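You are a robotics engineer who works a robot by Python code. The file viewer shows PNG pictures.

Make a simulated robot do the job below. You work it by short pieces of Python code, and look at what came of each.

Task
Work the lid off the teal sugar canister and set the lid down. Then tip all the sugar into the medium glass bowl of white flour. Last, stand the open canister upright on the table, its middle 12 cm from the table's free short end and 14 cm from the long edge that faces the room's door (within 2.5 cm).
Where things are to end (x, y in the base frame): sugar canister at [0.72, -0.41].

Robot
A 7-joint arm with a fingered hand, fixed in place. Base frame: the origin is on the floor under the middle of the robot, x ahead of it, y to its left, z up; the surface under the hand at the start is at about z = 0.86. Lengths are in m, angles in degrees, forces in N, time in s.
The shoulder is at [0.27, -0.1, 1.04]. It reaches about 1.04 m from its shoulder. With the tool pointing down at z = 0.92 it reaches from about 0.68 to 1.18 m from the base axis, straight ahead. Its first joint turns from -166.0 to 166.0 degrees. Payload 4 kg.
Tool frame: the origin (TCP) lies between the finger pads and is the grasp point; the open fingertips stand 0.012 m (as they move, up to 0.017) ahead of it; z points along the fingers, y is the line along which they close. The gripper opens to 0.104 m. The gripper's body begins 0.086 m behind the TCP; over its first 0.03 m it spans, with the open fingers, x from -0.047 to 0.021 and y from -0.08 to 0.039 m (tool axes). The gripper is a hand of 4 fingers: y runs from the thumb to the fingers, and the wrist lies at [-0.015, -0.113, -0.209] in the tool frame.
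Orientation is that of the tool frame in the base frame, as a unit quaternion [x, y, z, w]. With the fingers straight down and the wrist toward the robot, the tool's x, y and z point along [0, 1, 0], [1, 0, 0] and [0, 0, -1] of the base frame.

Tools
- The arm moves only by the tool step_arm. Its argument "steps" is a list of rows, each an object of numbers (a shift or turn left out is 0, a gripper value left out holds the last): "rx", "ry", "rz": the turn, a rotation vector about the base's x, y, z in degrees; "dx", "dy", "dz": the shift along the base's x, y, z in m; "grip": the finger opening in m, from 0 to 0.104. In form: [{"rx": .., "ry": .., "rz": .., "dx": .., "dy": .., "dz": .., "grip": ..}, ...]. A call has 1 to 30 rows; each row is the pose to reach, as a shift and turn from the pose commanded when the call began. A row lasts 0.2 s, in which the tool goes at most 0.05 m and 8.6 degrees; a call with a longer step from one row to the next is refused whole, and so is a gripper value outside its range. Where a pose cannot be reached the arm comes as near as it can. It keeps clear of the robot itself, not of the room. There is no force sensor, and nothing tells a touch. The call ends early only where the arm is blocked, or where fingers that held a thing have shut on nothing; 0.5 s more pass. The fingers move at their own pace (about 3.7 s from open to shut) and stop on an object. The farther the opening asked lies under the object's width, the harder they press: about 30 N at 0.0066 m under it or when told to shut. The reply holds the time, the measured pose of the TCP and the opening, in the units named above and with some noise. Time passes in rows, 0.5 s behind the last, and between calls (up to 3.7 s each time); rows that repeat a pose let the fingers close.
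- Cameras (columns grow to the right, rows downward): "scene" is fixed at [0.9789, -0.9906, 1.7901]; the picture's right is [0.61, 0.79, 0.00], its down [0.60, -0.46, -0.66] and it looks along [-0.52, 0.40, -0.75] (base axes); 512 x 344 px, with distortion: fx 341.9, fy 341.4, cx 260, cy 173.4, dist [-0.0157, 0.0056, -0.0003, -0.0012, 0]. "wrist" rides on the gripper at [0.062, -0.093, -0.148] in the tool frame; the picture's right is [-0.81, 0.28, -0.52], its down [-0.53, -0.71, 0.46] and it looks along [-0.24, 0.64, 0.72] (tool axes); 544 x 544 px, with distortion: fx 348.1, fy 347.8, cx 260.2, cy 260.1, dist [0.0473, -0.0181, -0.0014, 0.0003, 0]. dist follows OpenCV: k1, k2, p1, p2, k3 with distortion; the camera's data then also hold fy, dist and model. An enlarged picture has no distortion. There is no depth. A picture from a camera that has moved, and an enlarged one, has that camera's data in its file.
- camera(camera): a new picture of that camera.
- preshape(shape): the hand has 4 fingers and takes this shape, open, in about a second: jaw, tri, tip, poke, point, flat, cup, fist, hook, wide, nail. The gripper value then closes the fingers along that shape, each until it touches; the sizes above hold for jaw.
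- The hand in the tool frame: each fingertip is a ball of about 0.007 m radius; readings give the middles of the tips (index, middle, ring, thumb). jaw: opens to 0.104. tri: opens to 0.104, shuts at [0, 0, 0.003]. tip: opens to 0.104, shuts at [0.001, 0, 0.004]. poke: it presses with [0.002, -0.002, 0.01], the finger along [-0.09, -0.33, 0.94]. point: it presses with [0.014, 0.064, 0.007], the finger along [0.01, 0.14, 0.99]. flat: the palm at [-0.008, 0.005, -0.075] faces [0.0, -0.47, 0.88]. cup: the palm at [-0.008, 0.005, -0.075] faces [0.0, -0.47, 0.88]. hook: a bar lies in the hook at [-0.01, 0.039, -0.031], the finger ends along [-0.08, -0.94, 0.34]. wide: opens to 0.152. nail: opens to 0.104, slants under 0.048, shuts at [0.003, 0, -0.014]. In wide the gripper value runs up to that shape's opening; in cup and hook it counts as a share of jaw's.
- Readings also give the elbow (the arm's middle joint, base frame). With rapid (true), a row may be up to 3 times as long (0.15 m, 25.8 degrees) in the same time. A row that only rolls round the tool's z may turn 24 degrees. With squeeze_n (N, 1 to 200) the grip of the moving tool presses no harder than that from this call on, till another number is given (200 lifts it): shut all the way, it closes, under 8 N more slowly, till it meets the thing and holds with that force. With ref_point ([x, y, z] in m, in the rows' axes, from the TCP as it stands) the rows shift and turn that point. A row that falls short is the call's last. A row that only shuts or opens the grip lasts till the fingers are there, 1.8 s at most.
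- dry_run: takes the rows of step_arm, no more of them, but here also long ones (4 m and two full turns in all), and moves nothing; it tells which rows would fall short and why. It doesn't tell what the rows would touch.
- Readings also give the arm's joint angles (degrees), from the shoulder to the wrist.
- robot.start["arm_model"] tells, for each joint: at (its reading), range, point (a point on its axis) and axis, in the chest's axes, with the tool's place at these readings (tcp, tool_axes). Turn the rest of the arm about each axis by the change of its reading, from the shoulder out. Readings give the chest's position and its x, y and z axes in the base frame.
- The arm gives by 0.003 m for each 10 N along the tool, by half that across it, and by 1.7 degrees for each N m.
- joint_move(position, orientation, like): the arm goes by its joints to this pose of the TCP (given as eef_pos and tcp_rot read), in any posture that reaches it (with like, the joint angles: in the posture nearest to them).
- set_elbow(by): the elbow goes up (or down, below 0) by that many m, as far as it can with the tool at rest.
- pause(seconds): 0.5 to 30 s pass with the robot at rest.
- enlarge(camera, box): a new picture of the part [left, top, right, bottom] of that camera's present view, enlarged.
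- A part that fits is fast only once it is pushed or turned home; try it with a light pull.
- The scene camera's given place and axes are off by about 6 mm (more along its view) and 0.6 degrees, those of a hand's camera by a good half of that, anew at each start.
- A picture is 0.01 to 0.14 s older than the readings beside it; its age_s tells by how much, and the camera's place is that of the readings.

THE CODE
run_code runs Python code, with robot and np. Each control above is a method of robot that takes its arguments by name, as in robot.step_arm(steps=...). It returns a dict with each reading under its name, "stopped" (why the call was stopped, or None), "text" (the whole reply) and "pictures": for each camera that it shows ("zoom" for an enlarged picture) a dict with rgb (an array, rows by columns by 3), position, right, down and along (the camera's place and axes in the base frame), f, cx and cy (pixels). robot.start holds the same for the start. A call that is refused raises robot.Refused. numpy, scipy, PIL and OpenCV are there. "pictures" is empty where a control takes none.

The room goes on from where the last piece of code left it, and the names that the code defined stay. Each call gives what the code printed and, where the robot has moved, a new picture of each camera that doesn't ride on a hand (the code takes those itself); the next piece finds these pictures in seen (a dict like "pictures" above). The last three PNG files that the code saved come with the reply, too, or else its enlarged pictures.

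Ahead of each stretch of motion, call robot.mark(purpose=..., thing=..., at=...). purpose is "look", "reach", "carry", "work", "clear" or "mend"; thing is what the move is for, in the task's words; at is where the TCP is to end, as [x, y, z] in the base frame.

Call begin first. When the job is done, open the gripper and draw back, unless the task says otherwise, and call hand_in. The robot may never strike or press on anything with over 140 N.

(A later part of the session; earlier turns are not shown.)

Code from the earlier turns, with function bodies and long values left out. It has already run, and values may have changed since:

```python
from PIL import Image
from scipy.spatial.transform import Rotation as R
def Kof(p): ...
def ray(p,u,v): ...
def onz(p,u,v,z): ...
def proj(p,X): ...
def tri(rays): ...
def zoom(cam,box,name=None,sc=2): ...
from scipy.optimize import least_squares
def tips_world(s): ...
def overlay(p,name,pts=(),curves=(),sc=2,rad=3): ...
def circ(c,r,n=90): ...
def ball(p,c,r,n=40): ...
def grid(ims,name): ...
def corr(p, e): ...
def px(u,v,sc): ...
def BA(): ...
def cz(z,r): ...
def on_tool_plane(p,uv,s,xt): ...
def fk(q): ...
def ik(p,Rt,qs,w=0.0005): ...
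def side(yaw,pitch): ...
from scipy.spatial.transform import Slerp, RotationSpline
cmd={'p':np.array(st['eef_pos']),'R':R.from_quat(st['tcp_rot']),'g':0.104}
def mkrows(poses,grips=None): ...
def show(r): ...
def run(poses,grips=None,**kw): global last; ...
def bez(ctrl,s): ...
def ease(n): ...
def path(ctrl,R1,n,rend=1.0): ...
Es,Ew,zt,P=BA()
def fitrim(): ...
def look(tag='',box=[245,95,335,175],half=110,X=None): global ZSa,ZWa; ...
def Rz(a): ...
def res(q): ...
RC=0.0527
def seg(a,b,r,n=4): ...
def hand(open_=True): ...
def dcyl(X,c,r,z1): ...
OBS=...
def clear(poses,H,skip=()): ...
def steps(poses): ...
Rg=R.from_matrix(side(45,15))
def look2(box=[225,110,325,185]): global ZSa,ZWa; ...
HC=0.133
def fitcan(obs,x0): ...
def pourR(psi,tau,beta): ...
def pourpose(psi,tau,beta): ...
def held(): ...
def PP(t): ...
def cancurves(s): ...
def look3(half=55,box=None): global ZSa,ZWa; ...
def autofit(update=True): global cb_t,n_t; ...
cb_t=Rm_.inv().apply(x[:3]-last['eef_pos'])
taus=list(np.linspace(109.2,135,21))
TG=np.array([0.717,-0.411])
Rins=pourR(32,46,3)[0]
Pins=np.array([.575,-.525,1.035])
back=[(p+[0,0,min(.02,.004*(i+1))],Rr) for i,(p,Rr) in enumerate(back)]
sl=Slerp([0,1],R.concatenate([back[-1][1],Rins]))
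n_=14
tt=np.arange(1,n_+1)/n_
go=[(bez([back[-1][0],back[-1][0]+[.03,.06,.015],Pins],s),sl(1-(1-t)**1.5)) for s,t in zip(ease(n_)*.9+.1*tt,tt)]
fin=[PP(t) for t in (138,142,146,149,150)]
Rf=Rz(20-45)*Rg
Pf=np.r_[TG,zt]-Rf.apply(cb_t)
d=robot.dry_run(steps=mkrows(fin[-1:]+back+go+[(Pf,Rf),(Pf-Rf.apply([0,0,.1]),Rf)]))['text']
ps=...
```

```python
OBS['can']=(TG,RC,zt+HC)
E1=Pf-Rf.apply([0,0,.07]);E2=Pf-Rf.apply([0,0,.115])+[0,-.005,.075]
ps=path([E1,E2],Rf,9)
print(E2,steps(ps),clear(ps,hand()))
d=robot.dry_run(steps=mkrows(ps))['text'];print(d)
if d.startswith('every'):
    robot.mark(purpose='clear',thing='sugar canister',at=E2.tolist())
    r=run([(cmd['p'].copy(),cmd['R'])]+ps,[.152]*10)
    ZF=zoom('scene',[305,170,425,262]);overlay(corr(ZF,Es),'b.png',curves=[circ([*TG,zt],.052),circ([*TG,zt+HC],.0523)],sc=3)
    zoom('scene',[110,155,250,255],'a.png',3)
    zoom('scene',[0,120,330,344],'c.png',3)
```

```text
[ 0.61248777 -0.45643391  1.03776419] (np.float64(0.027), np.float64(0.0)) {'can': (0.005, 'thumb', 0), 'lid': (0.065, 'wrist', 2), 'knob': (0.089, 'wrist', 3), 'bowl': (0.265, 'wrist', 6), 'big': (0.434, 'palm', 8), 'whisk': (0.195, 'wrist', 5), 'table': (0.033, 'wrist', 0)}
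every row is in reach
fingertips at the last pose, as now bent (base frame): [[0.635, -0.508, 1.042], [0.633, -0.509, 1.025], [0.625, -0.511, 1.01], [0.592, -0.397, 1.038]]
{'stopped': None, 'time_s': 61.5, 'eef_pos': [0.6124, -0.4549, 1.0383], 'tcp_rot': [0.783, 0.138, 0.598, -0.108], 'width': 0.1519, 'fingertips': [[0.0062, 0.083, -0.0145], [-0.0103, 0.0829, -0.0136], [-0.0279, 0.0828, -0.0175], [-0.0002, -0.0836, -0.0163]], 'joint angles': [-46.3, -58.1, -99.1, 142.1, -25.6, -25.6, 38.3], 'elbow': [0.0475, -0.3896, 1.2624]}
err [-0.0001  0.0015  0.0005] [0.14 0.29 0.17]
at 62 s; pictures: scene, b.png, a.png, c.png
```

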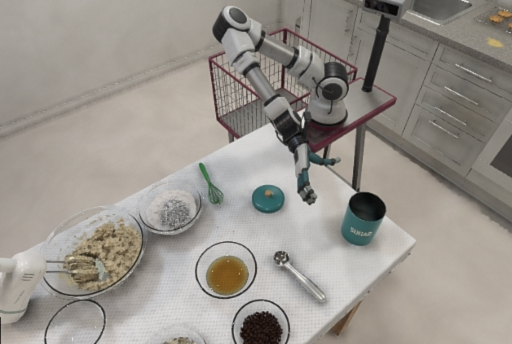

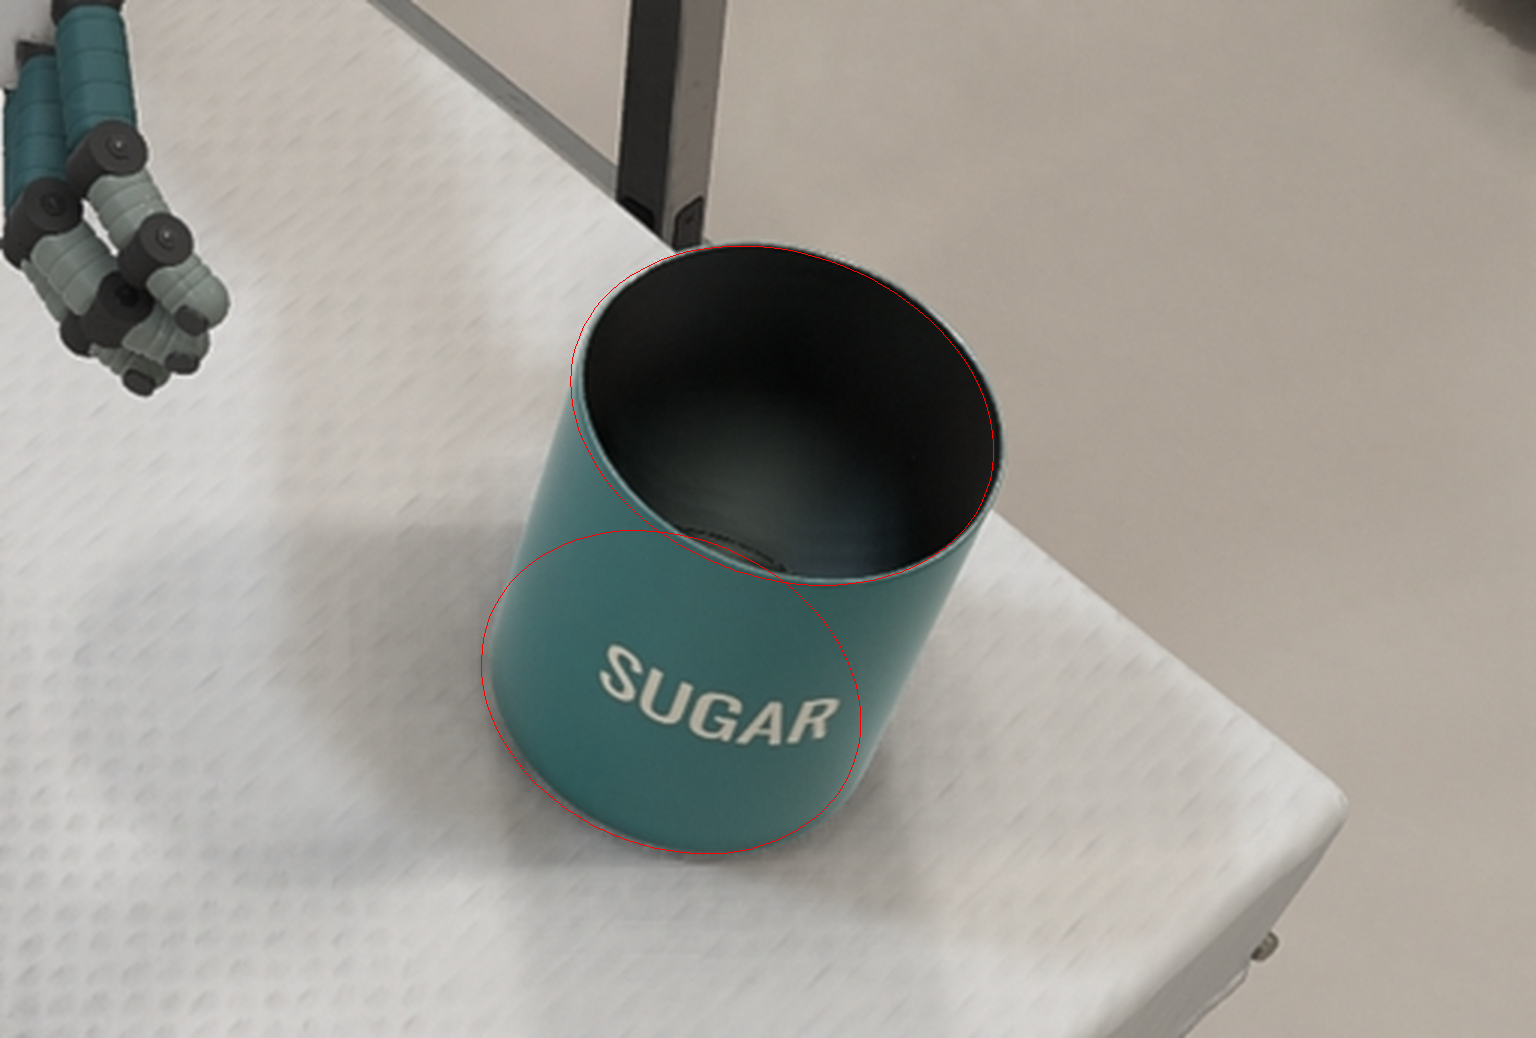

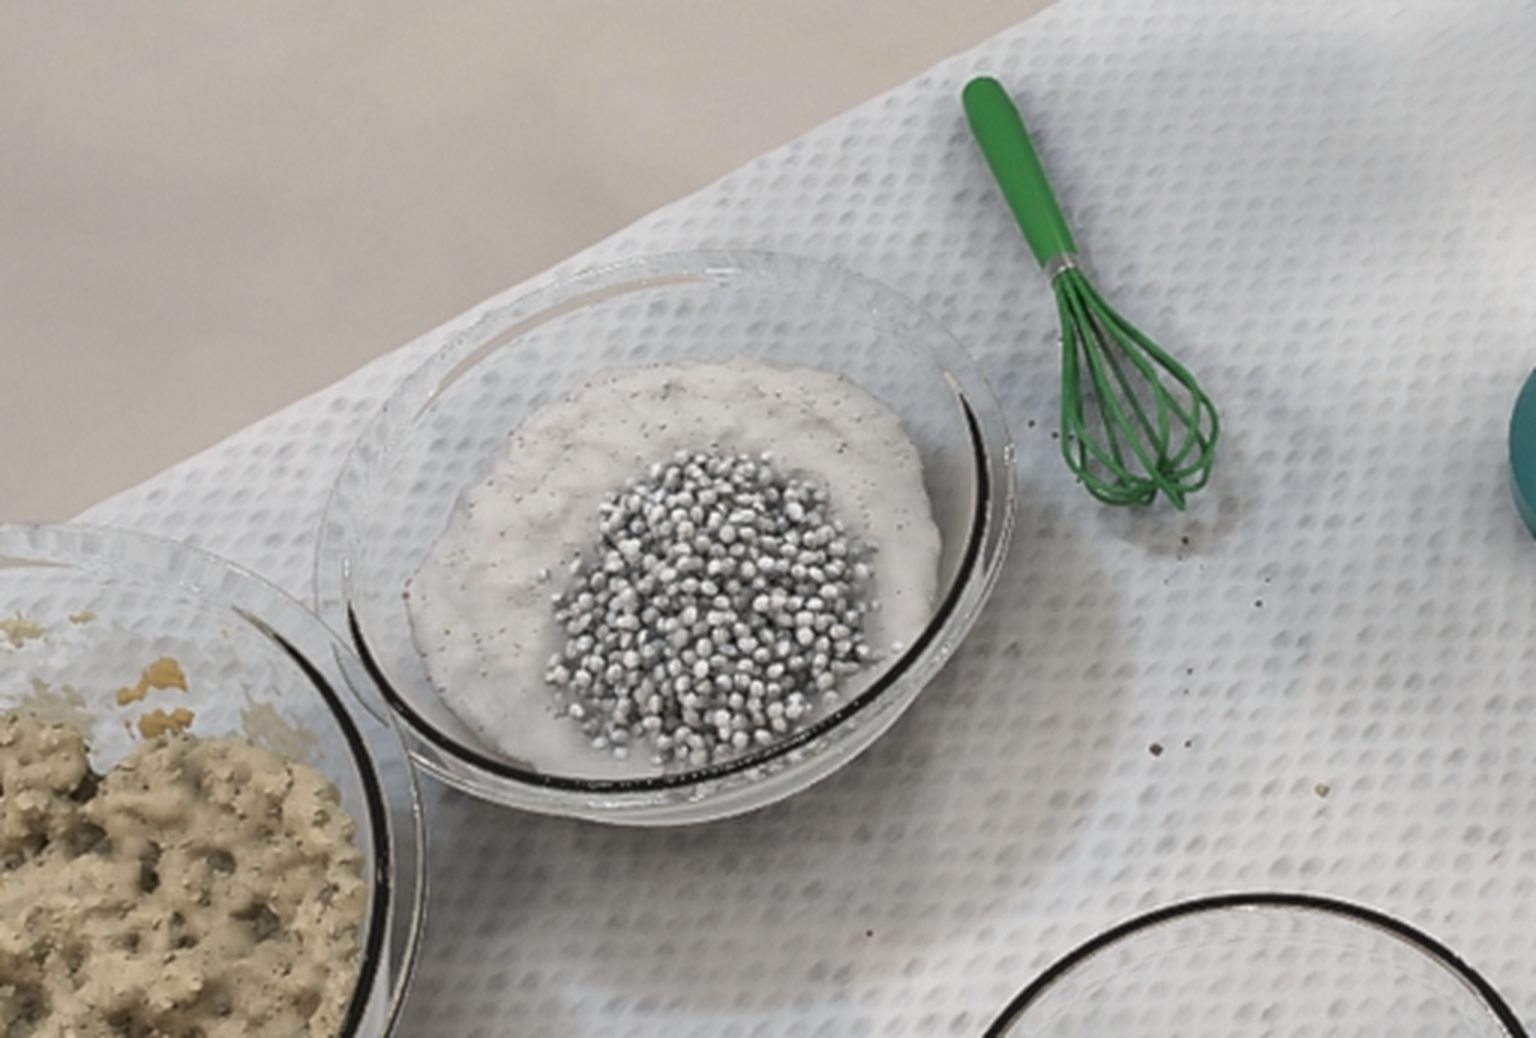

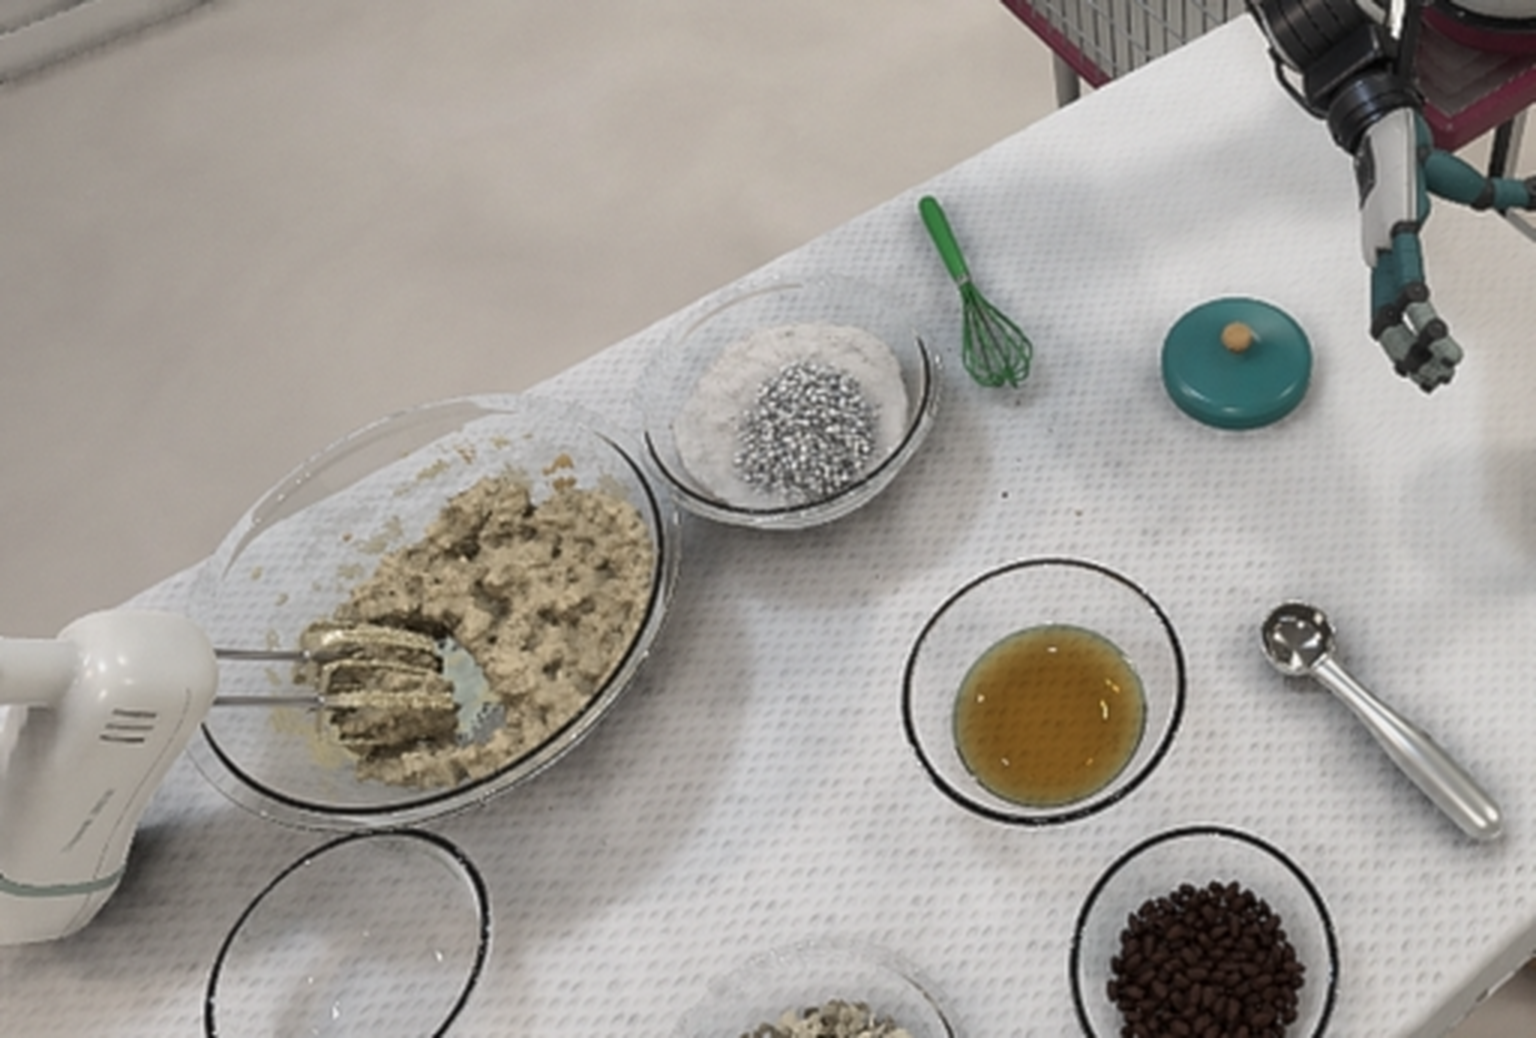

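```python
a_=corr(ZF,Es)
Pp=np.array([onz(a_,*px(u,v,3),zt+HC) for u,v in [(578,370),(610,295),(680,252),(755,241),(860,266),(955,340),(1003,445),(965,540),(840,582),(750,565),(650,515),(597,445)]])
f=least_squares(lambda q:np.hypot(Pp[:,0]-q[0],Pp[:,1]-q[1])-q[2],[.7,-.4,.05]);c=f.x[:2];print(f.x.round(4))
def dist(e):
    a,b=[onz(a_,*px(u,v,3),zt)[:2] for u,v in e];t=(b-a)/np.linalg.norm(b-a);w=c-a;return abs(t[0]*w[1]-t[1]*w[0])
print('short end',dist([(450,68),(1300,758)]),'long edge',dist([(1340,808),(1085,1030)]))
```

```text
[ 0.7175 -0.4084  0.0524]
short end 0.11608501717977382 long edge 0.13594739645546028
at 62 s; pictures: none, as the robot has not moved
```

Request:
hand_in()

```text
Handed in.
```

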